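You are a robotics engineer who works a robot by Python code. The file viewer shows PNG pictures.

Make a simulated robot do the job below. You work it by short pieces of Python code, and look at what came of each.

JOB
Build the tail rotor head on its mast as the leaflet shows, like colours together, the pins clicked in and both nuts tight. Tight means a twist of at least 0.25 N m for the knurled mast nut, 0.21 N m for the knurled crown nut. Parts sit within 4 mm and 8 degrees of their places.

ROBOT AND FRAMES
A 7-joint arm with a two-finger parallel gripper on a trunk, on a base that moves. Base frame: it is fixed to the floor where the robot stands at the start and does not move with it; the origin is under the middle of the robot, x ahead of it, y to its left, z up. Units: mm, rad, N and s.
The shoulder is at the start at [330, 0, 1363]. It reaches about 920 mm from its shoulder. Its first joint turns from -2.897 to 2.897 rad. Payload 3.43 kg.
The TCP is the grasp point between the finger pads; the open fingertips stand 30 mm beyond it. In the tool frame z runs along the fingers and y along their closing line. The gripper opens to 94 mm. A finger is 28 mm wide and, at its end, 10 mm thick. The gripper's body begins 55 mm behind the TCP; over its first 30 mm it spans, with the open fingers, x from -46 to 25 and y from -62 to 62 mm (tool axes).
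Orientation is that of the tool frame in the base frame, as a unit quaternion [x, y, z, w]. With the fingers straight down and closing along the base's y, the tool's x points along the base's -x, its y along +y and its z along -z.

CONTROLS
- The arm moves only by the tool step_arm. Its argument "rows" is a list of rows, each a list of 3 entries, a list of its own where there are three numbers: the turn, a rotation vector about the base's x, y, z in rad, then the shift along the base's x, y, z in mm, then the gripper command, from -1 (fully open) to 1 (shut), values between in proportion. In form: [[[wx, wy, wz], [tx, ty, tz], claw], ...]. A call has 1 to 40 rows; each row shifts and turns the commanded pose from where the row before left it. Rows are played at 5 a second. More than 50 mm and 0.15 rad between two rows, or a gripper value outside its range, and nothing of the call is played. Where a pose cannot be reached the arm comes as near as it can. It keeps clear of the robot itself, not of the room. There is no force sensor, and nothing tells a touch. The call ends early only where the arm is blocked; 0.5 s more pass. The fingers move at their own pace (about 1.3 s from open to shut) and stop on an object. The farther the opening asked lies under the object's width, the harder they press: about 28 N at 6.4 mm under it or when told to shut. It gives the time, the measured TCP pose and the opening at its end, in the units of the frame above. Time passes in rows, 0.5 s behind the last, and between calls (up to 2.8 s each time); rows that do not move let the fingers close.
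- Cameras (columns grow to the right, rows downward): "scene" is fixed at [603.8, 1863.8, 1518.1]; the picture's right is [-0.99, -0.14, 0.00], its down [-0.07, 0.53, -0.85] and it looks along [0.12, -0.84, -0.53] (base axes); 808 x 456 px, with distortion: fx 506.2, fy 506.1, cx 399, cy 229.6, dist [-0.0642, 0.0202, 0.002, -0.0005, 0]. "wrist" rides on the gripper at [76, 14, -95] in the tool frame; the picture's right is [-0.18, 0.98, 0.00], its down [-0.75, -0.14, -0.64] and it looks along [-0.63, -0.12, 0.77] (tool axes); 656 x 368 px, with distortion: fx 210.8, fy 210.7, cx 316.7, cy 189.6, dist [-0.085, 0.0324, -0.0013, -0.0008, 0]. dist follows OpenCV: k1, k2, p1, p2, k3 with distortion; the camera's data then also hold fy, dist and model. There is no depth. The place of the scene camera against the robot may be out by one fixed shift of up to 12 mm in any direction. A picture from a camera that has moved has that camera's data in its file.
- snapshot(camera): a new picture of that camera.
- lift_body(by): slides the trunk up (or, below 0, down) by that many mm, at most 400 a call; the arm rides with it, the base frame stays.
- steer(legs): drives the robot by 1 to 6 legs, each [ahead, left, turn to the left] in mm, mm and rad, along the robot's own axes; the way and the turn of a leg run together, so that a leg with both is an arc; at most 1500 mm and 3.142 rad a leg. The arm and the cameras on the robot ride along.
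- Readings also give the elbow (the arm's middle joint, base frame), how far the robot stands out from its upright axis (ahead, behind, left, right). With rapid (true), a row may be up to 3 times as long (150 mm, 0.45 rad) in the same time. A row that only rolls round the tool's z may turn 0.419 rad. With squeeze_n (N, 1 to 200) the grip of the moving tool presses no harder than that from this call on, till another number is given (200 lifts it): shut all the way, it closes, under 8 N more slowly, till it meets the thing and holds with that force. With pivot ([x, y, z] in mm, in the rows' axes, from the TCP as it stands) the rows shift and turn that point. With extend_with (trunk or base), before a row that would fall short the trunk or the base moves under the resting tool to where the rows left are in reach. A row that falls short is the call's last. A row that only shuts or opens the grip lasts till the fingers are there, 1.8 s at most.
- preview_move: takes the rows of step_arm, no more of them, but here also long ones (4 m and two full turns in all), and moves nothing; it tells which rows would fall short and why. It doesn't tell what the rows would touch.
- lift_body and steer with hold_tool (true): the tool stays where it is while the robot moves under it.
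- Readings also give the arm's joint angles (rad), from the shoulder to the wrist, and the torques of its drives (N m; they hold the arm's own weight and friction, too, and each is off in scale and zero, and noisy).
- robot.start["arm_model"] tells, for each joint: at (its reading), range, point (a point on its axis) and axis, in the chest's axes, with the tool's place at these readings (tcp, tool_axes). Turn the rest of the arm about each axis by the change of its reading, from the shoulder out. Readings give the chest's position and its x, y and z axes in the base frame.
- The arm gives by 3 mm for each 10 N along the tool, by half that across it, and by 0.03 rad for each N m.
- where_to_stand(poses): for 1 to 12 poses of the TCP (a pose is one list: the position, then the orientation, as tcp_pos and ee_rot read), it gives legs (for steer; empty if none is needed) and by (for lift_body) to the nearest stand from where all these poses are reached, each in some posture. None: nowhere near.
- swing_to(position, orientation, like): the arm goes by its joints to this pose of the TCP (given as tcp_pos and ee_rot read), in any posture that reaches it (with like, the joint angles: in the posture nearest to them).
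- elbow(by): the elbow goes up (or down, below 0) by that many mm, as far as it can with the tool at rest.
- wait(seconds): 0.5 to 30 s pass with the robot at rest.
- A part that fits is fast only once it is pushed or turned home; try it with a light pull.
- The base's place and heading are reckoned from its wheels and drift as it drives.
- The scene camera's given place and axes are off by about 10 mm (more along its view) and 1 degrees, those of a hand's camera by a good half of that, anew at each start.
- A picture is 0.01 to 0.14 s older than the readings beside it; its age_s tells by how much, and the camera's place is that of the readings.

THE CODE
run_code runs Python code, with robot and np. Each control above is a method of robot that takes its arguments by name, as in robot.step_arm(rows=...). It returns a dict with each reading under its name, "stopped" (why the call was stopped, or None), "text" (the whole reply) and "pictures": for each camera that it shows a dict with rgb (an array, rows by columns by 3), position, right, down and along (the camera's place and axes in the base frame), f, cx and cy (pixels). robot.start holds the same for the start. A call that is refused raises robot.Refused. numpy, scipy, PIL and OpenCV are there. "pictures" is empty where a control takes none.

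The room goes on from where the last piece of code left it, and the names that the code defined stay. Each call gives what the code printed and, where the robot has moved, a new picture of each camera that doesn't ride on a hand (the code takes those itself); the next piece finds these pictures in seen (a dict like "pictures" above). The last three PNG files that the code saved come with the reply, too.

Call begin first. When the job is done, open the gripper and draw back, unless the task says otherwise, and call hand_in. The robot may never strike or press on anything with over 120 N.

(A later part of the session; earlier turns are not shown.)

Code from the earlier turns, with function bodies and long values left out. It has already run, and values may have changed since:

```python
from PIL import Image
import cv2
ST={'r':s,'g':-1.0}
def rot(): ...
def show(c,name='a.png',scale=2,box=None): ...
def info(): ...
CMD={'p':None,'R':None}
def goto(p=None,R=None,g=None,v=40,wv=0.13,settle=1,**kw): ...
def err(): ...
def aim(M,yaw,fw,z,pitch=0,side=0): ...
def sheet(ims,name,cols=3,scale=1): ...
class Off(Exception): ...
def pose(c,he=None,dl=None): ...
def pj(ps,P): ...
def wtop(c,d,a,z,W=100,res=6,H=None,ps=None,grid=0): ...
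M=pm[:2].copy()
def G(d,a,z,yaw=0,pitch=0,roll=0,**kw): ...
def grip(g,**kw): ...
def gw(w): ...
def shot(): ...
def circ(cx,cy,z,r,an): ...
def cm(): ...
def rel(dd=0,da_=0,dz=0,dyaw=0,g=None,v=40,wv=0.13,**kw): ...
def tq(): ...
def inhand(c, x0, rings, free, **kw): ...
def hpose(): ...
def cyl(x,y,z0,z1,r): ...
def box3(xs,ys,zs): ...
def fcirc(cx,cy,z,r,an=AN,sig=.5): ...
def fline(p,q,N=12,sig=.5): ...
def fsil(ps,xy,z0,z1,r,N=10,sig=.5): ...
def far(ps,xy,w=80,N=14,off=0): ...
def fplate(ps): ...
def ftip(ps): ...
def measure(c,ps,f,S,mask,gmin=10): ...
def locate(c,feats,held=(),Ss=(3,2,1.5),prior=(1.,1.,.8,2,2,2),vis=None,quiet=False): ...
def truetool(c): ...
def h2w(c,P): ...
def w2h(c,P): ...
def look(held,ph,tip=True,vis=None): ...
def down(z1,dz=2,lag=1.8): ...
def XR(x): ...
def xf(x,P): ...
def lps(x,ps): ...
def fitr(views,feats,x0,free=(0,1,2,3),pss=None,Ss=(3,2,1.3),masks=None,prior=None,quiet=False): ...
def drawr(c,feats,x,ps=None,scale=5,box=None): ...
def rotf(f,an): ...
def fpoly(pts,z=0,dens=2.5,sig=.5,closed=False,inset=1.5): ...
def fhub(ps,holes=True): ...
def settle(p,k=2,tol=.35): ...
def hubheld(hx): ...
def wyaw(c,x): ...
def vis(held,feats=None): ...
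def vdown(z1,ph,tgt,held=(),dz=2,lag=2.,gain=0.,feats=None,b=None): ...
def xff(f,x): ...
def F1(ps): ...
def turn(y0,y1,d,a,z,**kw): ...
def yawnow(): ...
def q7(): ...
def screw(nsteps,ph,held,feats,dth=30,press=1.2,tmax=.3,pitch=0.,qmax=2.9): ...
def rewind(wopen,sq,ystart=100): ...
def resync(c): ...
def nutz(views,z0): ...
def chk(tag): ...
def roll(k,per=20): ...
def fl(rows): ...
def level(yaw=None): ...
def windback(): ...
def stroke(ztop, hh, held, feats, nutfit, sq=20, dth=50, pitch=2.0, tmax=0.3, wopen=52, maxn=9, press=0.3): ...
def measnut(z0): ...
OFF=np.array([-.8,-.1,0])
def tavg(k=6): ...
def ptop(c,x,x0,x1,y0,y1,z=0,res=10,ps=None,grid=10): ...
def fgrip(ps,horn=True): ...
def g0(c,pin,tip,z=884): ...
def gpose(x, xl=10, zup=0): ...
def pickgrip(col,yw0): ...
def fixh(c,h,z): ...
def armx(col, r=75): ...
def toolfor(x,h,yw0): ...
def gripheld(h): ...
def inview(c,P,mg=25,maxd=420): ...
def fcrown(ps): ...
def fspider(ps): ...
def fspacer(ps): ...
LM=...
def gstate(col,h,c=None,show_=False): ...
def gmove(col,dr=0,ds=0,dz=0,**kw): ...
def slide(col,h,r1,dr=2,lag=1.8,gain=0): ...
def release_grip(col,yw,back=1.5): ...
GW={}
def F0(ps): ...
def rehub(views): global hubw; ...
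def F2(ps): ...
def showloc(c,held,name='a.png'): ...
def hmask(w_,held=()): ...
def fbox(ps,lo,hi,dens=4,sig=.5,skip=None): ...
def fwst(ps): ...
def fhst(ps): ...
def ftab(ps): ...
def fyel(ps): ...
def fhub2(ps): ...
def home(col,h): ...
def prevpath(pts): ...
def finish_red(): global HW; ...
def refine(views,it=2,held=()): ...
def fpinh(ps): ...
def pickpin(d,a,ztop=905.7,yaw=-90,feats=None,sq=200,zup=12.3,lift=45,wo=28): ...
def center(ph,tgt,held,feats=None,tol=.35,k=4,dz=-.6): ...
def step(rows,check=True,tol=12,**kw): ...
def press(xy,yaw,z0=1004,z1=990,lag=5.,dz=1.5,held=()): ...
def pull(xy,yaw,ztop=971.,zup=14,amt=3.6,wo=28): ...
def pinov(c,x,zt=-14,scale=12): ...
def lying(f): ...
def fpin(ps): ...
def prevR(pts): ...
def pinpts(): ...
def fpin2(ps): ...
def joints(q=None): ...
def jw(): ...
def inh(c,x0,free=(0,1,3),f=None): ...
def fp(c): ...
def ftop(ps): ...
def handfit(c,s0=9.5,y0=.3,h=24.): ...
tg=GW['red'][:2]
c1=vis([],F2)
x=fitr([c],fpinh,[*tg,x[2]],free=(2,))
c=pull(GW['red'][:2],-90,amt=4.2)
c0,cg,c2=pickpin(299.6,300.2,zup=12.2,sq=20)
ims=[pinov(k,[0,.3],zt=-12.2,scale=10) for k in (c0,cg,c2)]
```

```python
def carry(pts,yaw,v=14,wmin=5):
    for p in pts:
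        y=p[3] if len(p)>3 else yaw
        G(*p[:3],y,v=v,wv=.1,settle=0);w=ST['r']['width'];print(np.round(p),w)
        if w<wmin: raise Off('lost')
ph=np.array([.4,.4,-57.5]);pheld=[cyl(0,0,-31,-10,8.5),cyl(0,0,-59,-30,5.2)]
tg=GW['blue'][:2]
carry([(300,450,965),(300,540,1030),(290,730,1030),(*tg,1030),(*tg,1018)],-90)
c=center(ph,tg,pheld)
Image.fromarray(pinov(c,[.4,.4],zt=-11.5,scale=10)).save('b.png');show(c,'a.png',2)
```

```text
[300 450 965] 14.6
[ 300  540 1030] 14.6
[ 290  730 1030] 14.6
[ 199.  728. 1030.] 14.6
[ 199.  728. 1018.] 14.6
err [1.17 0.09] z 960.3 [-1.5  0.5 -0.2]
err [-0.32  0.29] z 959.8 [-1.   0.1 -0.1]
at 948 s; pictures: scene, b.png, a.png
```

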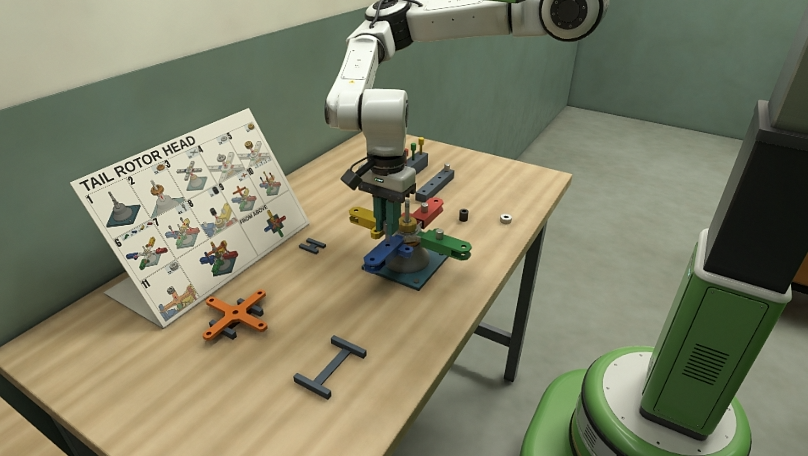

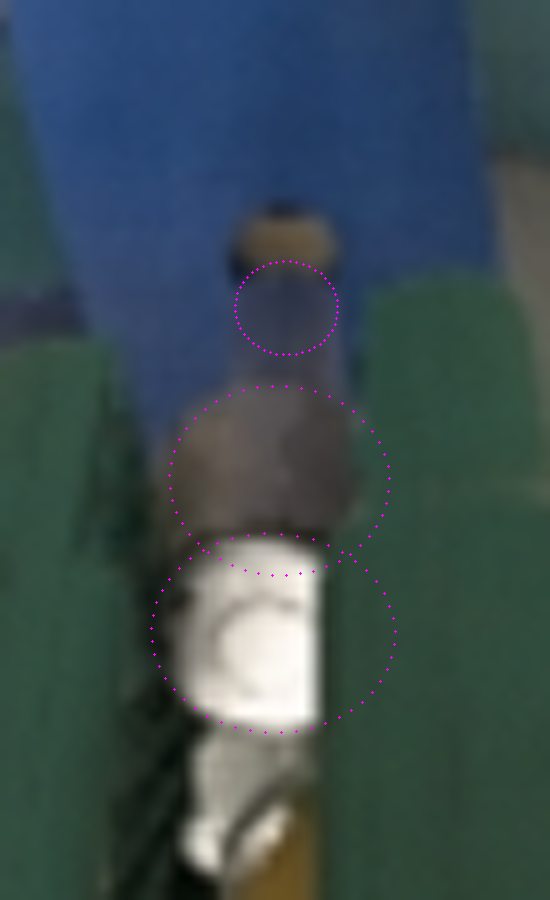

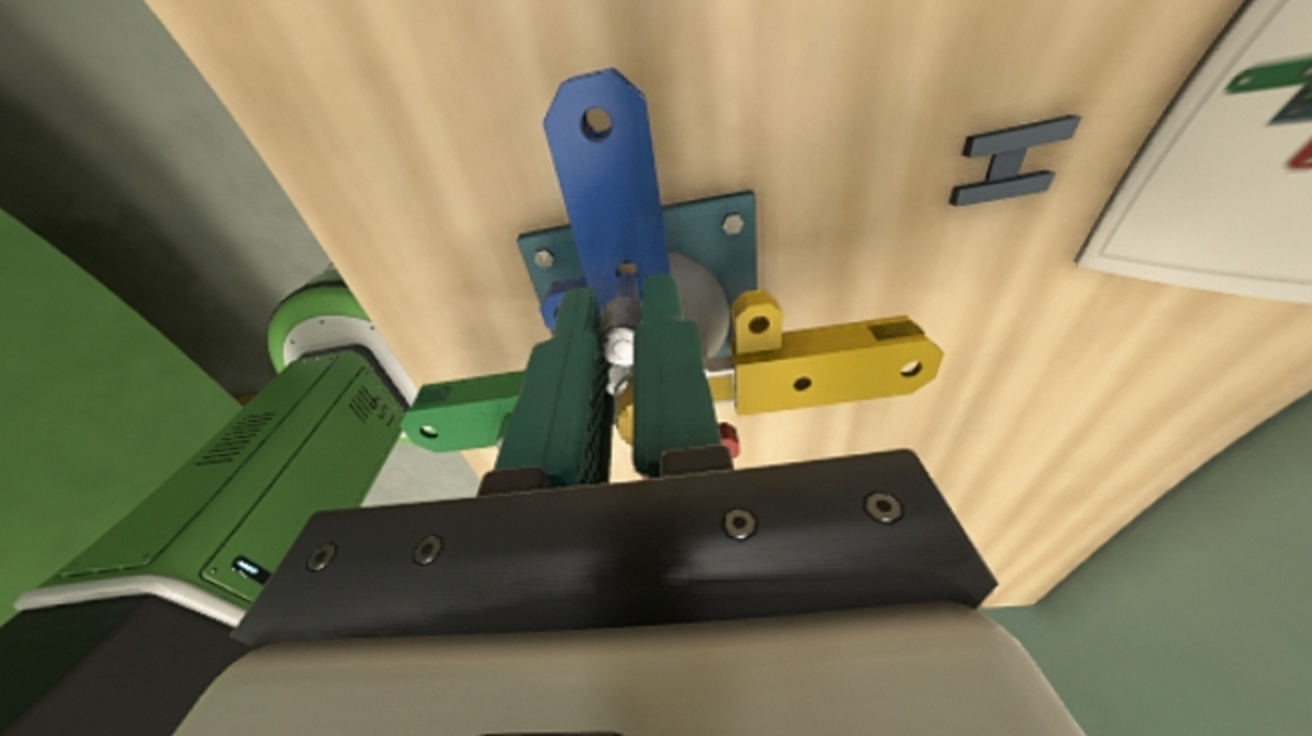

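```python
c=vdown(994,ph,tg,pheld,dz=2.,lag=2.6,feats=F2)
if cm()[2]<994.1: c=vdown(979,ph,tg,pheld,dz=2.,lag=5.5,feats=F2,b=0.)
show(c,'a.png',2)
```

```text
cmd 1015.4 part [  0.48  -0.03 958.53] vis-cmd [-0.8  0.3  0.6] rd-cmd [-0.3 -0.1 -0.7] [ 1.22 16.18 10.61  3.24  1.04  0.09] 14.6
cmd 1013.4 part [  0.64   0.18 956.03] vis-cmd [-0.7  0.5  0.2] rd-cmd [ 0.4  0.3 -0.7] [ 0.56 16.07 11.13  2.83  1.04  0.11] 14.6
cmd 1011.4 part [  0.88   0.16 954.44] vis-cmd [-0.4  0.5  0.6] rd-cmd [-1.4  0.2  0. ] [ 0.9  16.24 10.86  3.35  1.04  0.13] 14.6
cmd 1009.4 part [  0.34  -0.06 952.13] vis-cmd [-1.   0.3  0.2] rd-cmd [-0.4  0.2 -0.3] [ 0.47 15.81 10.9   3.42  1.03  0.2 ] 14.6
cmd 1007.4 part [  0.71   0.21 950.04] vis-cmd [-0.6  0.6  0.2] rd-cmd [-0.  -0.5 -0.8] [ 0.51 15.9  11.73  2.96  1.06  0.  ] 14.6
cmd 1005.4 part [  0.76  -0.32 947.61] vis-cmd [-0.6 -0.  -0.3] rd-cmd [-0.2  0.4 -0.1] [ 1.08 16.24 11.73  2.97  1.13  0.05] 14.6
cmd 1003.4 part [  0.18  -0.72 945.82] vis-cmd [-1.2 -0.5 -0.1] rd-cmd [-1.9 -0.7  0.1] [ 1.18 15.87 11.05  2.97  1.    0.05] 14.6
cmd 1001.4 part [  0.29  -0.67 944.19] vis-cmd [-1.1 -0.4  0.3] rd-cmd [-0.1  0.   0.3] [ 1.01 15.47 11.55  3.53  1.02  0.13] 14.6
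cmd 999.4 part [  0.09  -0.38 943.28] vis-cmd [-1.3  0.   1.4] rd-cmd [-1.4 -1.6  1. ] [ 0.76 14.73 10.91  2.93  0.62 -0.13] 14.6
cmd 997.4 part [  0.28  -0.58 940.74] vis-cmd [-1.  -0.2  0.9] rd-cmd [-0.9  0.5  0.5] [ 0.76 15.72 10.82  2.47  0.73 -0.09] 14.6
cmd 995.4 part [  0.3   -0.53 938.83] vis-cmd [-1.  -0.2  0.9] rd-cmd [-0.7 -0.3  0.3] [ 0.29 14.73 10.81  2.36  0.73 -0.04] 14.6
cmd 994.0 part [  0.35  -0.55 937.42] vis-cmd [-0.9 -0.2  0.9] rd-cmd [-1.6 -0.1  0.8] [ 0.68 15.21 10.46  2.34  0.75 -0.06] 14.6
cmd 992.0 part [  0.28  -0.52 935.52] vis-cmd [-1.  -0.2  1. ] rd-cmd [-1.   0.1  1.2] [ 1.34 14.6  10.85  2.94  0.71 -0.05] 14.6
cmd 990.0 part [  0.3   -0.54 934.49] vis-cmd [-1.  -0.2  2. ] rd-cmd [-1.6  0.1  1.3] [ 1.01 15.01 10.68  2.51  0.68 -0.08] 14.6
cmd 988.0 part [  0.37  -0.55 933.68] vis-cmd [-0.9 -0.3  3.2] rd-cmd [-1.5 -0.6  3.3] [ 0.66 14.45  9.95  2.78  0.6  -0.11] 14.6
cmd 986.0 part [  0.32  -0.65 932.66] vis-cmd [-1.  -0.4  4.2] rd-cmd [-0.6 -0.4  2.9] [ 0.75 14.52  8.58  2.05  0.46 -0.19] 14.6
cmd 984.0 part [  0.34  -0.51 930.28] vis-cmd [-1.  -0.3  3.8] rd-cmd [-1.6 -0.7  3.5] [-0.3  13.87  8.99  2.06  0.34 -0.27] 14.6
cmd 982.0 part [  0.33  -0.61 927.98] vis-cmd [-1.  -0.3  3.5] rd-cmd [-1.   0.4  3.4] [ 0.72 14.01  8.7   2.33  0.21 -0.4 ] 14.6
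cmd 980.0 part [  0.34  -0.57 925.87] vis-cmd [-1.  -0.3  3.4] rd-cmd [-1.1  0.7  2.9] [ 0.37 13.61  8.83  2.17  0.2  -0.18] 14.6
cmd 979.0 part [  0.33  -0.55 924.65] vis-cmd [-1.  -0.3  3.2] rd-cmd [-0.5  0.4  2.2] [ 0.58 14.08  8.24  2.57  0.27 -0.31] 14.6
at 959 s; pictures: scene, a.png
```

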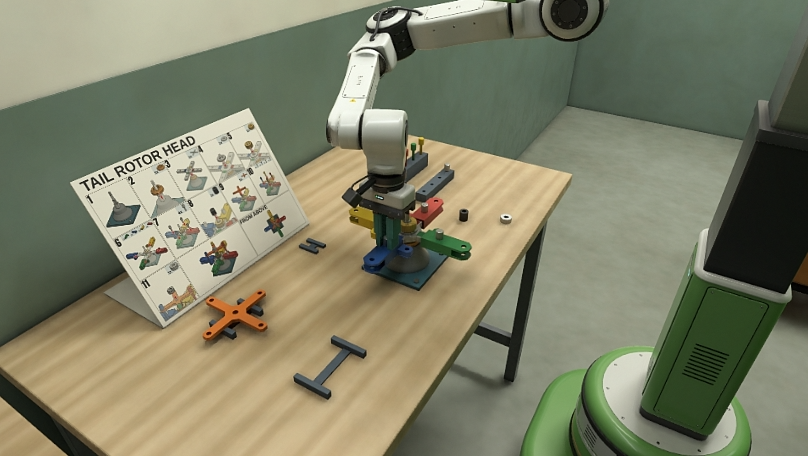

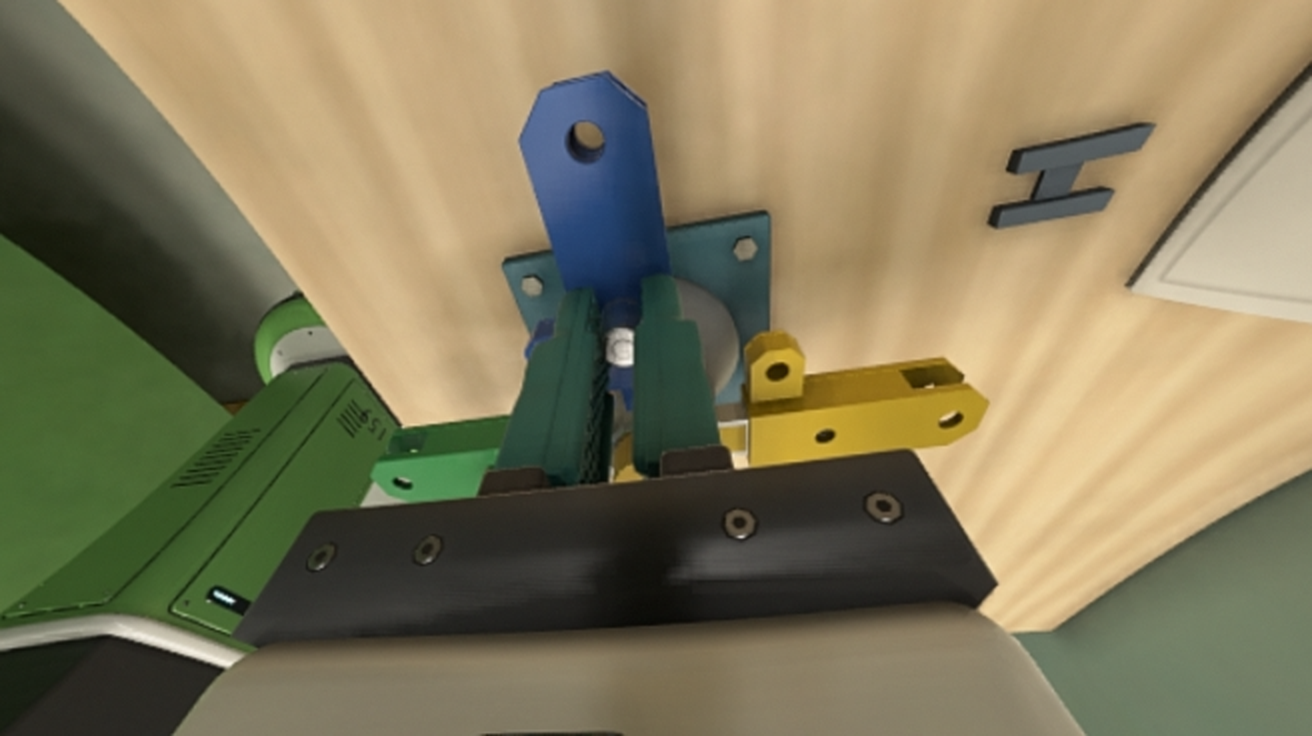

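```python
rel(dz=3.);grip(gw(28),squeeze_n=200);rel(dz=36,v=8)
c=press(GW['blue'][:2]+[.6,-.2],-90,z0=1004,lag=7,dz=1.8)
c=pull(GW['blue'][:2],-90,amt=4.2)
```

```text
b -0.39 [ 0.2 -1. ]
cmd 1002.2 vis 1002.17 lag 0.4 [-1.2 -0.8  0.3] [-0.2 -0.1 -0.7 -0.7 -0.1  0.1 -0. ]
cmd 1000.4 vis 1001.53 lag 1.5 [-0.9 -0.1  0.7] [-0.4  0.5 -1.2 -0.6 -0.2  0.1  0. ]
cmd 998.6 vis 1001.11 lag 2.9 [-1.  -0.1  2. ] [-0.5 -1.2 -2.8 -0.5 -0.2 -0.   0. ]
cmd 996.8 vis 1000.18 lag 3.8 [-0.2  0.3  1.6] [-0.2 -1.7 -3.1 -1.3 -0.6 -0.  -0. ]
cmd 995.0 vis 1000.14 lag 5.5 [-0.2  0.2  3.4] [-1.3 -4.1 -4.7 -1.5 -0.8 -0.3  0.1]
cmd 993.2 vis 1000.06 lag 7.3 [-0.2  0.3  5.2] [-0.7 -3.4 -4.4 -2.3 -1.1 -0.4  0. ]
fit [ -0.57   1.71 -14.  ] [0. 0. 0.] med 0.20 n 15
[-1.19 -0.12 14.07]
w 14.5
z0 985.6885133098368 0.7096128348426873
cmd 986.4 rose 0.65 lag -0.7 [-0.3  1.1  1.1  0.3  0.1 -0.1  0. ]
cmd 987.8 rose 0.68 lag -2.1 [ 0.   1.5  2.   0.4  0.3 -0.1  0. ]
cmd 989.2 rose 0.76 lag -3.4 [-0.1  2.   3.4  0.7  0.4 -0.1 -0. ]
at 979 s; pictures: scene
```

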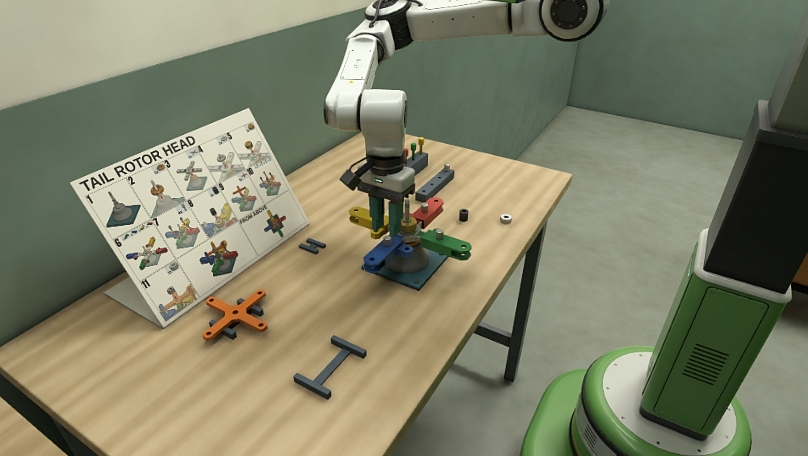

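```python
G(*GW['blue'][:2],1060,-90,v=20)
G(300,600,1060,-90,v=35);G(300,255.3,1010,-90,v=35)
G(300,255.3,970,-90,v=20)
c0,cg,c2=pickpin(299.6,255.3,zup=12.6,sq=20)
tg=GW['yellow'][:2]
carry([(300,450,965),(295,540,1030),(*tg,1030),(*tg,1018)],-90)
c=vis(pheld,F2);h=fitr([c0],fpinh,[0,0,-12],free=(0,1),pss=[hpose()],Ss=(4,2,1.3))
ims=[pinov(k,[h[0],.4],zt=-12,scale=10) for k in (c0,c2,c)]
Image.fromarray(np.hstack(ims)).save('b.png');show(c,'a.png',2)
```

```text
fit [299.59 255.96 905.7 ] [0. 0. 0.] med 0.22 n 16
fit [  0.94   0.2  -12.6 ] [0. 0. 0.] med 0.30 n 19
w 14.6 z -11.199999999999932 [ 1.02 15.6   9.04  3.9   1.03  0.35  0.  ]
[ 0.97 15.41  8.53  4.09  1.17  0.18  0.02] [ 0.107  0.228 -0.279]
14.6
[300 450 965] 14.6
[ 295  540 1030] 14.6
[ 273.  654. 1030.] 14.6
[ 273.  654. 1018.] 14.6
fit [  0.48   0.31 -12.  ] [0. 0. 0.] med 0.38 n 21
at 999 s; pictures: scene, b.png, a.png
```

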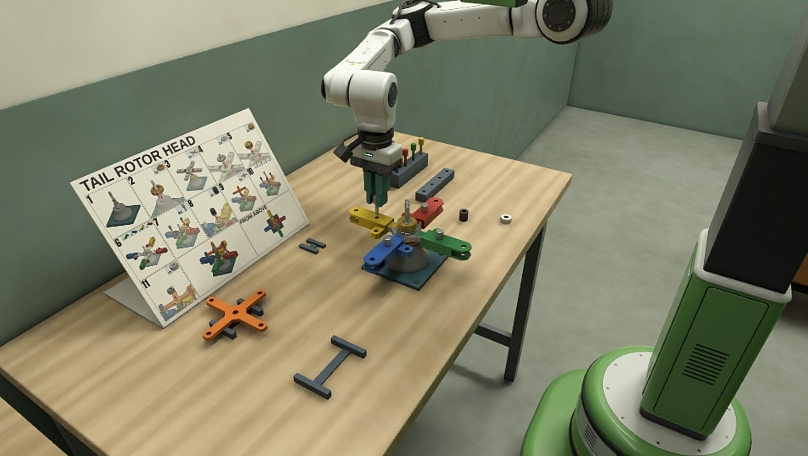

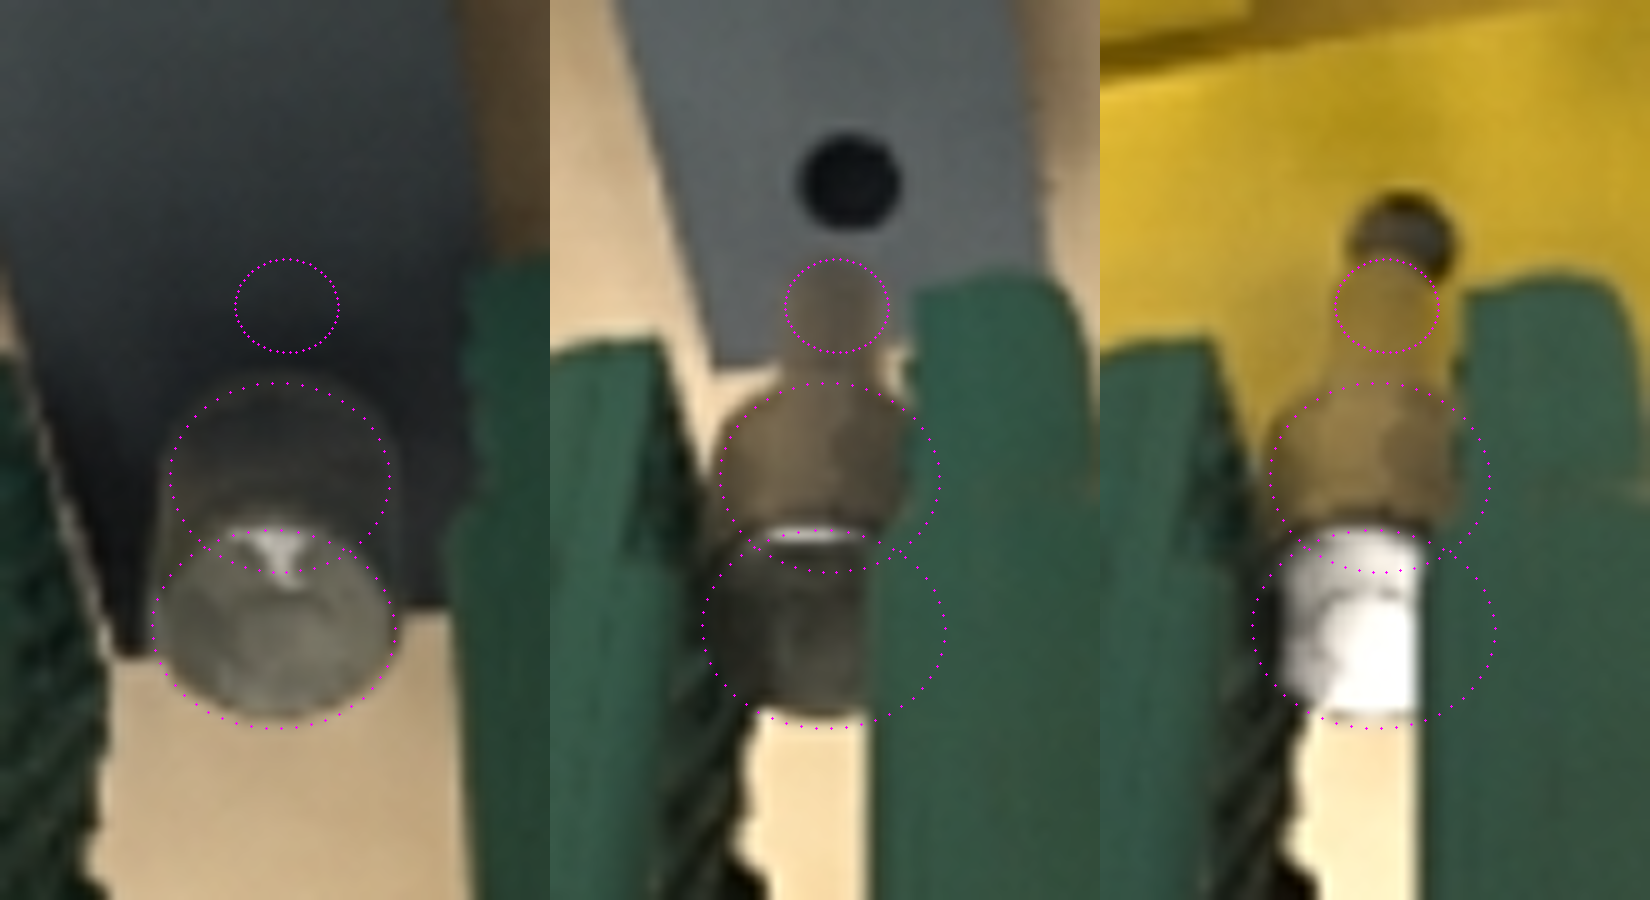

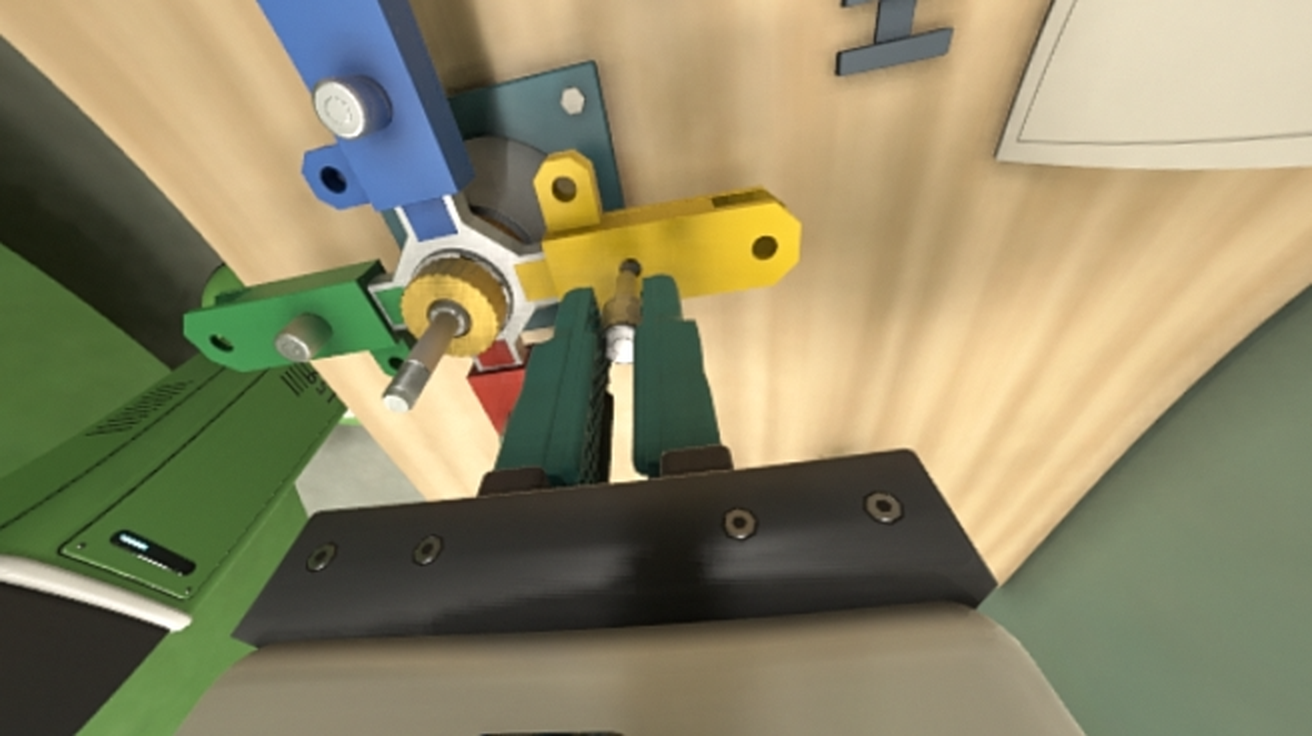

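```python
ph=np.array([.2,.3,-58.])
c=center(ph,tg,pheld)
c=vdown(994,ph,tg,pheld,dz=2.2,lag=2.6,feats=F2)
if cm()[2]<994.1: c=vdown(979,ph,tg,pheld,dz=2.2,lag=5.5,feats=F2,b=0.)
show(c,'a.png',2)
```

```text
err [1.44 0.14] z 960.7 [-1.8 -0.1  0.7]
err [-0.52 -0.83] z 959.6 [-1.2  0.7  0.3]
err [-0.49 -0.77] z 959.6 [-0.9  1.1  0.8]
err [ 0.21 -0.37] z 958.2 [-1.4  1.1  0. ]
cmd 1014.0 part [  0.33  -0.02 955.96] vis-cmd [-0.8  0.7 -0. ] rd-cmd [-0.9  1.  -0.4] [ 0.71 15.43 11.18  3.98  1.07  0.12] 14.6
cmd 1011.8 part [  0.    -0.21 954.  ] vis-cmd [-1.2  0.5  0.2] rd-cmd [-0.4 -0.5 -0.6] [ 1.08 15.11 11.43  3.42  0.96  0.12] 14.6
cmd 1009.6 part [  0.24  -0.22 952.36] vis-cmd [-0.9  0.5  0.8] rd-cmd [-1.4 -0.3  0.6] [ 1.22 14.87 11.29  3.19  1.08  0.14] 14.6
cmd 1007.4 part [  0.52  -0.14 949.77] vis-cmd [-0.6  0.7  0.4] rd-cmd [-0.6  0.9 -1.1] [ 1.49 15.69 11.    3.8   1.07  0.09] 14.6
cmd 1005.2 part [  0.31  -0.43 947.35] vis-cmd [-0.8  0.4  0.2] rd-cmd [-1.2  0.1 -1.6] [ 1.13 15.07 11.37  3.17  1.27  0.03] 14.6
cmd 1003.0 part [  0.38  -0.48 945.1 ] vis-cmd [-0.7  0.3  0.1] rd-cmd [-1.9 -0.4 -0.3] [ 1.11 15.78 10.82  3.45  0.94  0.04] 14.6
cmd 1000.8 part [  0.01  -0.86 942.68] vis-cmd [-1.1  0.1 -0.1] rd-cmd [-1.   0.6 -0.8] [-0.28 16.43 11.11  3.    0.92 -0.39] 14.6
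cmd 998.6 part [  0.03  -0.88 941.15] vis-cmd [-1.   0.   0.6] rd-cmd [-0.3 -0.6  0.5] [ 0.99 14.2  10.48  3.79  0.92 -0.16] 14.6
cmd 996.4 part [ -0.01  -0.87 940.33] vis-cmd [-1.2  0.2  1.9] rd-cmd [-0.4  0.1  2.2] [-0.12 13.78 10.03  3.65  0.75 -0.44] 14.6
cmd 994.2 part [  0.02  -0.99 937.46] vis-cmd [-1.1  0.2  1.3] rd-cmd [-1.1 -0.   1.4] [-0.77 14.78 10.15  4.14  0.97 -0.65] 14.6
cmd 994.0 part [  0.06  -0.76 937.48] vis-cmd [-1.1  0.1  1.5] rd-cmd [-1.  -0.2  1.3] [ 0.5  14.39 10.64  3.85  0.86 -0.22] 14.6
cmd 991.8 part [  0.03  -0.75 935.89] vis-cmd [-1.1  0.2  2.1] rd-cmd [-0.1 -0.6  1.5] [ 0.17 14.6  10.3   3.01  0.84 -0.55] 14.6
cmd 989.6 part [  0.04  -0.81 934.49] vis-cmd [-1.1  0.   2.9] rd-cmd [-1.  -0.   3.9] [ 0.6  13.74  9.43  3.03  0.52 -0.42] 14.6
cmd 987.4 part [  0.01  -0.77 933.34] vis-cmd [-1.1  0.1  4. ] rd-cmd [-0.8  0.1  3.1] [ 0.53 13.91  9.3   2.68  0.46 -0.48] 14.6
cmd 985.2 part [  0.04  -0.81 930.9 ] vis-cmd [-1.1 -0.   3.7] rd-cmd [-0.2 -0.2  3.4] [ 0.78 13.22  8.51  2.16  0.29 -0.47] 14.6
cmd 983.0 part [  0.04  -0.76 929.05] vis-cmd [-1.1  0.   4.1] rd-cmd [-0.2  1.   4.2] [ 0.58 12.97  8.67  3.42  0.27 -0.48] 14.6
cmd 980.8 part [  0.06  -0.74 926.4 ] vis-cmd [-1.1  0.   3.6] rd-cmd [0.2 0.9 2.5] [ 0.31 13.42  9.05  2.58  0.24 -0.45] 14.6
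cmd 979.0 part [  0.09  -0.78 925.41] vis-cmd [-1.1  0.1  4.4] rd-cmd [-1.1  0.2  4.6] [ 0.92 12.97  8.4   2.56  0.36 -0.4 ] 14.6
at 1011 s; pictures: scene, a.png
```

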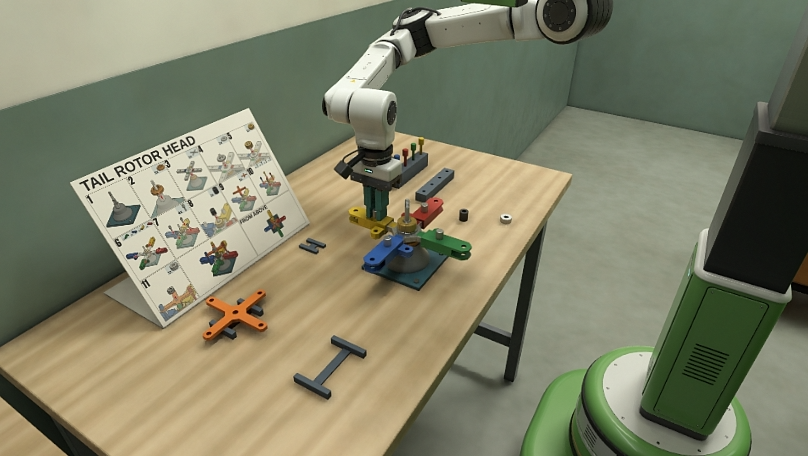

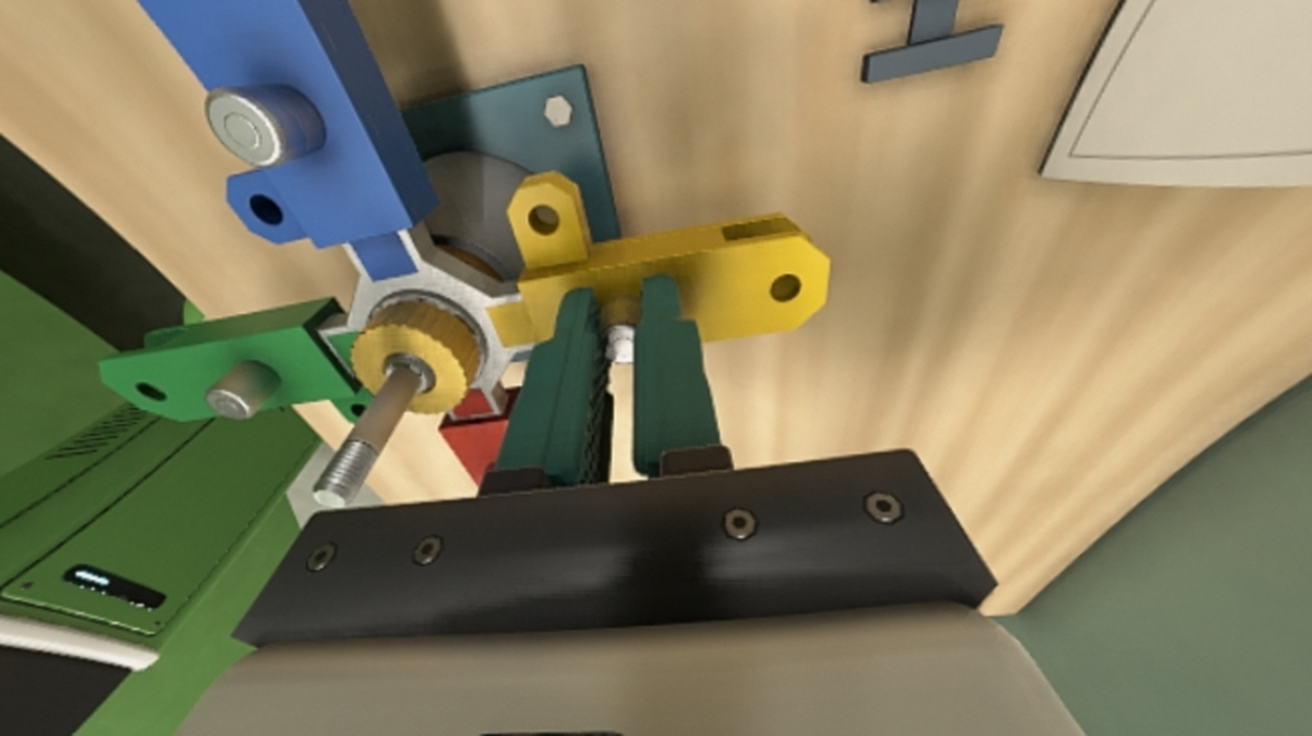

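```python
rel(dz=3.5);grip(gw(28),squeeze_n=200);rel(dz=36,v=8)
c=press(GW['yellow'][:2]+[.6,-.2],-90,z0=1004,lag=7,dz=1.8)
c=pull(GW['yellow'][:2]+[1,0],-90,amt=4.2)
for col in ['yellow','blue','green','red']:
    rel(dz=1065-cm()[2],v=20);G(*GW[col][:2],1065,-90,g=1,v=25);print(col)
    c=press(GW[col][:2]+[.6,-.2],-90,z0=1004,lag=8.5,dz=2.4)
```

```text
b -0.67 [-2.1 -0.1]
cmd 1002.2 vis 1001.02 lag -0.5 [-0.9  0.3 -1. ] [-0.5 -0.4  0.3  0.5  0.   0.1 -0. ]
cmd 1000.4 vis 1001.00 lag 1.3 [-0.9  0.3  0.8] [-0.2 -0.4 -0.5 -0.5 -0.3  0.1  0. ]
cmd 998.6 vis 1000.58 lag 2.7 [-1.  -0.   2.6] [ 0.1 -2.1 -1.6 -1.2 -0.5 -0.3 -0. ]
cmd 996.8 vis 999.44 lag 3.3 [-1.2  0.1  2.4] [-0.4 -1.4 -2.3 -0.6 -0.5 -0.2  0.1]
cmd 995.0 vis 999.41 lag 5.1 [-1.2  0.1  4.2] [-0.5 -3.6 -3.4 -1.4 -1.  -0.2  0.2]
cmd 993.2 vis 999.38 lag 6.9 [-1.2  0.1  6. ] [-1.  -3.5 -4.1 -1.6 -1.2 -0.4  0.1]
cmd 991.4 vis 999.46 lag 8.7 [-1.3 -0.   7.7] [-1.  -4.4 -6.6 -1.1 -1.  -0.3  0.1]
fit [  1.03   0.16 -14.  ] [0. 0. 0.] med 0.29 n 18
[-0.97  0.83 13.23]
w 14.4
z0 983.9318027358235 -1.0470977391710221
cmd 986.4 rose 0.39 lag -1.0 [-0.2  0.3  0.7  0.7  0.1  0.1  0.1]
cmd 987.8 rose 0.39 lag -2.4 [-0.1  1.3  2.8  1.2  0.4  0.  -0. ]
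cmd 989.2 rose 1.21 lag -3.0 [0.3 1.9 2.2 0.7 0.4 0.1 0. ]
yellow
b -1.13 [-1.5  1. ]
cmd 1001.6 vis 1001.68 lag 1.2 [0.2 0.9 0.4] [-0.7 -0.7 -0.7 -0.1 -0.  -0.1 -0. ]
cmd 999.2 vis 1000.27 lag 2.2 [-1.1  1.   1.8] [-0.9 -2.4 -1.3 -1.7 -0.2  0.1  0.1]
cmd 996.8 vis 999.46 lag 3.8 [-2.1 -0.4  3.2] [ 0.3 -1.5 -3.7 -2.  -0.8  0.2 -0.2]
cmd 994.4 vis 999.40 lag 6.1 [-2.1 -0.1  5.6] [-1.  -2.1 -4.6 -3.2 -1.2 -0.3 -0.1]
cmd 992.0 vis 999.41 lag 8.6 [-2.2 -0.2  7.9] [-0.2 -5.3 -7.3 -3.1 -1.7 -0.2 -0.1]
blue
b -0.79 [-0.1  0.5]
cmd 1001.6 vis 1000.83 lag 0.0 [ 0.9  0.3 -1.6] [ 0.2 -0.2 -0.2 -0.8  0.  -0.  -0.2]
cmd 999.2 vis 999.96 lag 1.6 [0.2 0.3 0.6] [ 0.5 -1.  -1.3 -0.   0.  -0.  -0.1]
cmd 996.8 vis 999.93 lag 3.9 [0.  0.2 2.9] [-0.1 -1.  -3.2 -1.  -0.2  0.1 -0.1]
cmd 994.4 vis 999.93 lag 6.3 [-0.1  0.4  5.3] [-1.  -3.3 -4.9 -1.7 -0.8 -0.4  0.1]
cmd 992.0 vis 999.82 lag 8.6 [-0.2  0.3  7.6] [-1.  -4.5 -6.2 -2.3 -0.9 -0.5  0. ]
green
b -1.02 [-0.6  0.3]
cmd 1001.6 vis 1001.51 lag 1.0 [-0.9 -0.1  0.2] [ 0.4 -1.3 -1.  -0.2 -0.  -0.1 -0.3]
cmd 999.2 vis 999.66 lag 1.5 [-0.3 -0.5  0.3] [ 0.2 -0.4 -1.1 -0.4 -0.1 -0.  -0.2]
cmd 996.8 vis 999.51 lag 3.8 [-0.3 -0.5  2.5] [-0.1 -1.  -2.3 -0.5 -0.4 -0.  -0.2]
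cmd 994.4 vis 999.49 lag 6.1 [-0.3 -0.5  4.9] [-0.4 -1.6 -3.6 -1.3 -1.  -0.2 -0.1]
cmd 992.0 vis 999.46 lag 8.5 [-0.3 -0.5  7.2] [-0.4 -4.1 -7.3 -4.1 -1.6 -0.5 -0.2]
red
b 0.07 [-0.4  0.4]
cmd 1001.6 vis 1001.85 lag 0.2 [-1.2  0.1 -0.3] [-0.1 -0.3  0.3  0.3  0.1 -0.   0.1]
cmd 999.2 vis 1000.72 lag 1.5 [-0.8 -1.3  0.1] [-1.1 -0.7 -0.8  0.4 -0.1  0.1  0. ]
cmd 996.8 vis 1000.61 lag 3.8 [-0.8 -1.3  2.3] [-1.  -1.2 -1.8 -0.3 -0.5 -0.1  0.2]
cmd 994.4 vis 1000.61 lag 6.2 [-0.8 -1.3  4.6] [-1.4 -2.7 -4.4 -1.  -1.  -0.1  0.2]
cmd 992.0 vis 1000.45 lag 8.4 [-0.9 -1.4  7. ] [-1.2 -3.7 -5.6 -1.9 -1.3 -0.3 -0. ]
cmd 989.6 vis 1000.39 lag 10.7 [-0.9 -1.4  9.3] [-2.4 -4.8 -6.9 -2.3 -1.8 -0.5  0.1]
at 1069 s; pictures: scene
```

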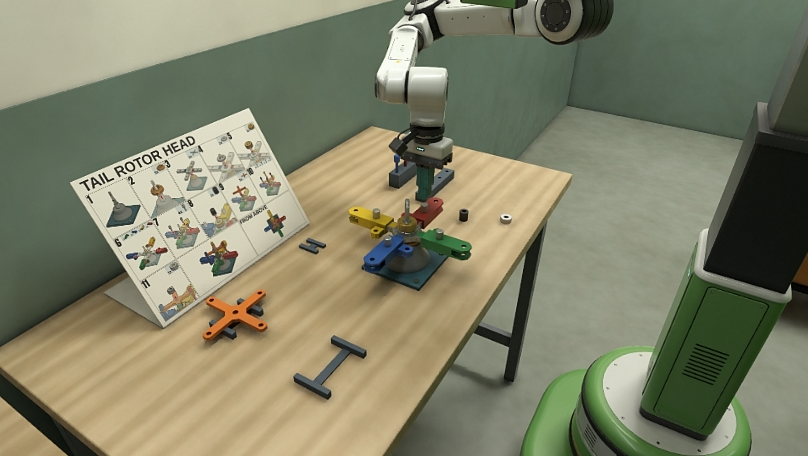

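```python
rel(dz=1070-cm()[2],v=20);G(*(M+OFF[:2]),1070,-90,g=gw(52),v=20);grip(gw(52))
G(*(M+OFF[:2]),1000,-90,v=12);G(*(M+OFF[:2]),982.5,-90,v=6)
c=vis([],F2);p=truetool(c)[1];print((p-[*M,0]).round(2),'t7',tavg()[6]);cpre=c
print('w',grip(1,squeeze_n=200),tavg()[6])
for i in range(10):
    rel(dyaw=-1.5,wv=.03);t=tavg()[6];lagy=np.degrees((rot()*CMD['R'].inv()).as_rotvec()[2])
    print(i,'t7 %.2f lag %.2f'%(t,lagy),ST['r']['width'])
    if abs(t)>.36: break
c=shot();sheet([cpre,c],'a.png',cols=2,scale=1.4)
```

```text
[ -0.74   0.27 981.76] t7 -0.008333333333333333
w 39.1 0.015
0 t7 0.12 lag 0.25 39.2
1 t7 -0.02 lag -0.26 38.7
2 t7 0.01 lag -0.11 38.6
3 t7 -0.05 lag -0.27 38.2
4 t7 0.14 lag 0.30 38.6
5 t7 0.21 lag 0.19 38.1
6 t7 0.39 lag 0.40 38.5
at 1093 s; pictures: scene, a.png
```

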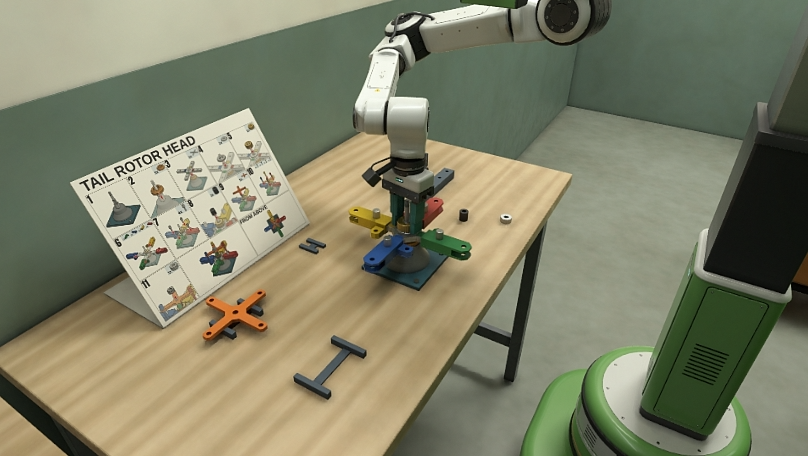

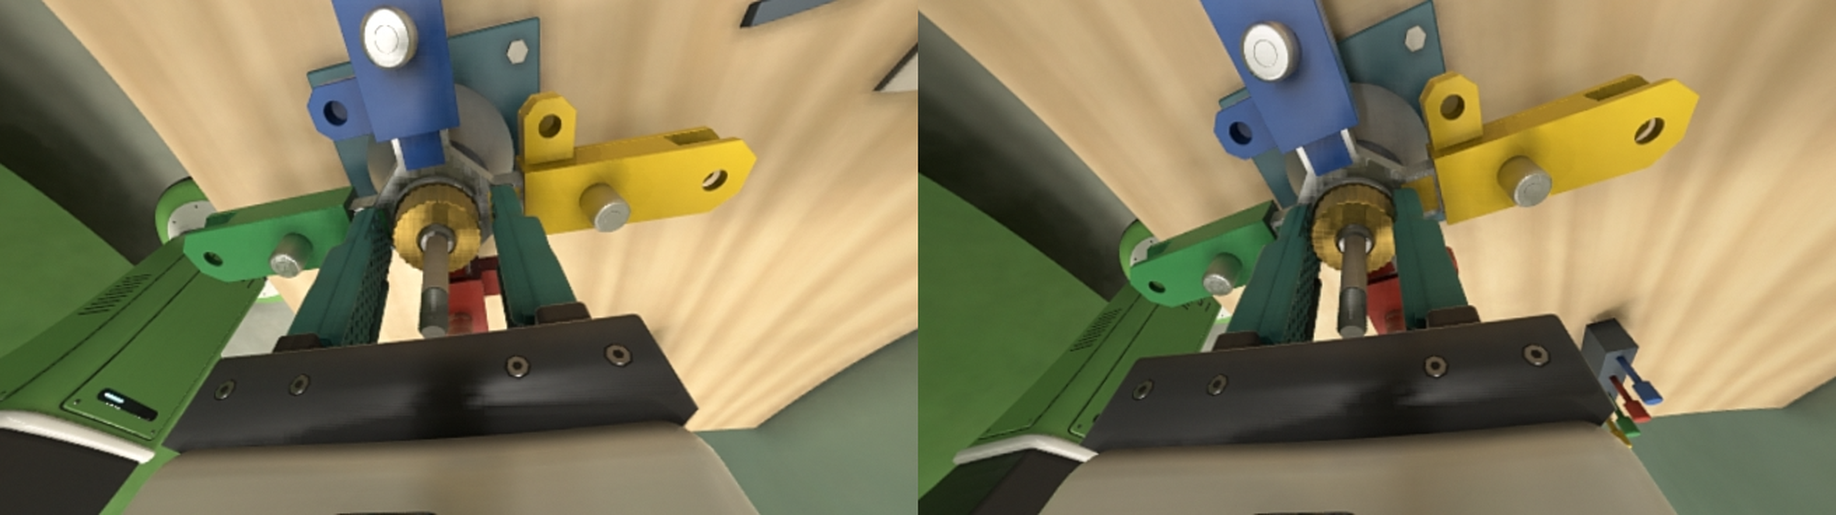

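```python
print('t7',tavg(12)[6]);err()
grip(gw(52));print('free',tavg(8)[6])
rel(dz=1075-cm()[2],v=15)
vs=[]
for y in (-90,-30,-150):
    goto(*aim(M,y,-15,1085),wv=.145);vs.append(vis([],F2))
refine(vs)
print(fitr(vs,fhub2,LM['hub'][1],free=(0,1,3)))
show(vs[0],'a.png',2)
```

```text
t7 0.24083333333333334
read-cmd [ 1.1  0.8 -1.9] [ 0.01 -0.27  0.09]
free 0.018749999999999996
green [-74.97   0.34] r 74.65 179.77
blue [ 0.14 74.38] r 74.27 89.95
yellow [74.36 -0.23] r 74.68 -0.34
red [ -0.75 -74.  ] r 74.11 269.85
fit [198.79 653.83 948.15] [-0.29  0.    0.  ] med 0.40 n 198
[198.786 653.829 948.154  -0.005   0.      0.   ]
at 1107 s; pictures: scene, a.png
```

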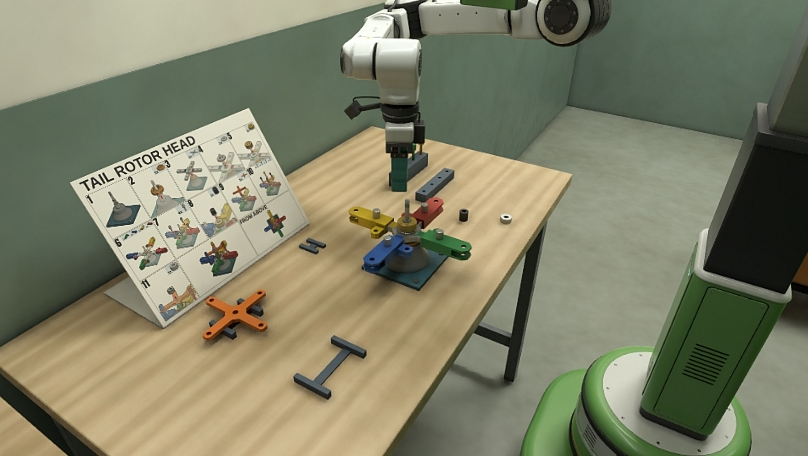

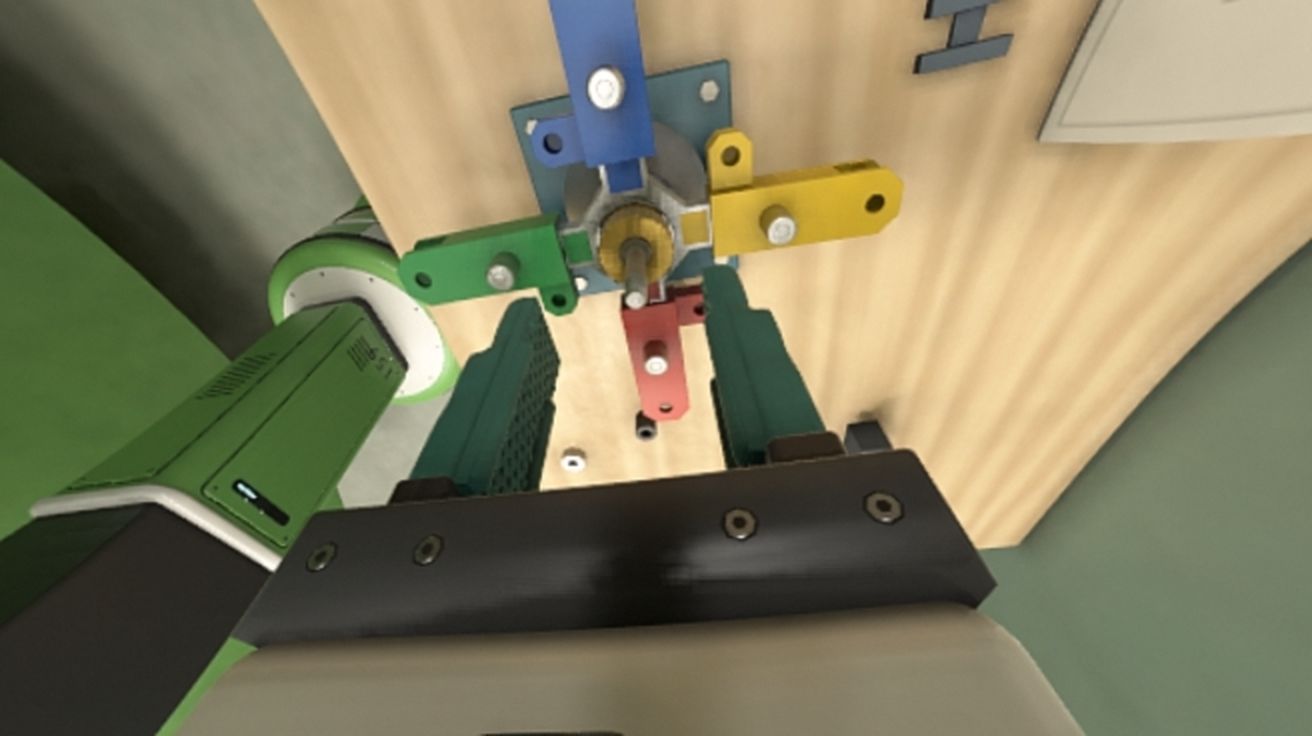

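```python
G(*(M+OFF[:2]),1070,-98,g=gw(52),v=20,wv=.145)
G(*(M+OFF[:2]),1000,-98,v=12);G(*(M+OFF[:2]),982.5,-98,v=6)
cpre=vis([],F2)
print('w',grip(1,squeeze_n=200),tavg()[6])
for i in range(9):
    rel(dyaw=-1.,wv=.03);t=tavg(5)[6];lagy=np.degrees((rot()*CMD['R'].inv()).as_rotvec()[2])
    print(i,'t7 %.2f lag %.2f'%(t,lagy),ST['r']['width'])
    if abs(t)>.46: break
grip(gw(52));G(*(M+OFF[:2]),982.5,-98);cpost=vis([],F2)
sheet([wtop(k,*M,969.3,56,14) for k in (cpre,cpost)],'a.png',cols=2)
def polar(c,r0=17.5,r1=19.8):
    an=np.radians(np.arange(0,360,.5));ps=pose(c)
    return np.mean([cv2.remap(c['rgb'].astype('f4').mean(2),*[v[None].astype('f4') for v in pj(ps,circ(*M,969.3,r,an)).T],cv2.INTER_CUBIC)[0] for r in np.linspace(r0,r1,4)],0)
from scipy.ndimage import gaussian_filter1d as gf
A_,B_=[polar(k,19,20.5) for k in (cpre,cpost)];A_-=gf(A_,20,mode='wrap');B_-=gf(B_,20,mode='wrap')
print([(s/2,round(float(np.corrcoef(A_,np.roll(B_,s))[0,1]),2)) for s in range(-8,17,2)])
```

```text
w 38.2 0.011666666666666665
0 t7 0.07 lag 0.25 38.2
1 t7 0.22 lag 0.20 38.2
2 t7 0.36 lag 0.51 38.2
3 t7 0.39 lag 0.56 38.2
4 t7 0.44 lag 0.51 38.2
5 t7 0.35 lag 0.40 38.2
6 t7 0.42 lag 0.66 38.2
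7 t7 0.45 lag 0.56 38.2
8 t7 0.39 lag 0.56 38.2
[(-4.0, 0.45), (-3.0, 0.48), (-2.0, 0.5), (-1.0, 0.52), (0.0, 0.53), (1.0, 0.51), (2.0, 0.48), (3.0, 0.43), (4.0, 0.36), (5.0, 0.26), (6.0, 0.14), (7.0, 0.01), (8.0, -0.12)]
at 1131 s; pictures: scene, a.png
```

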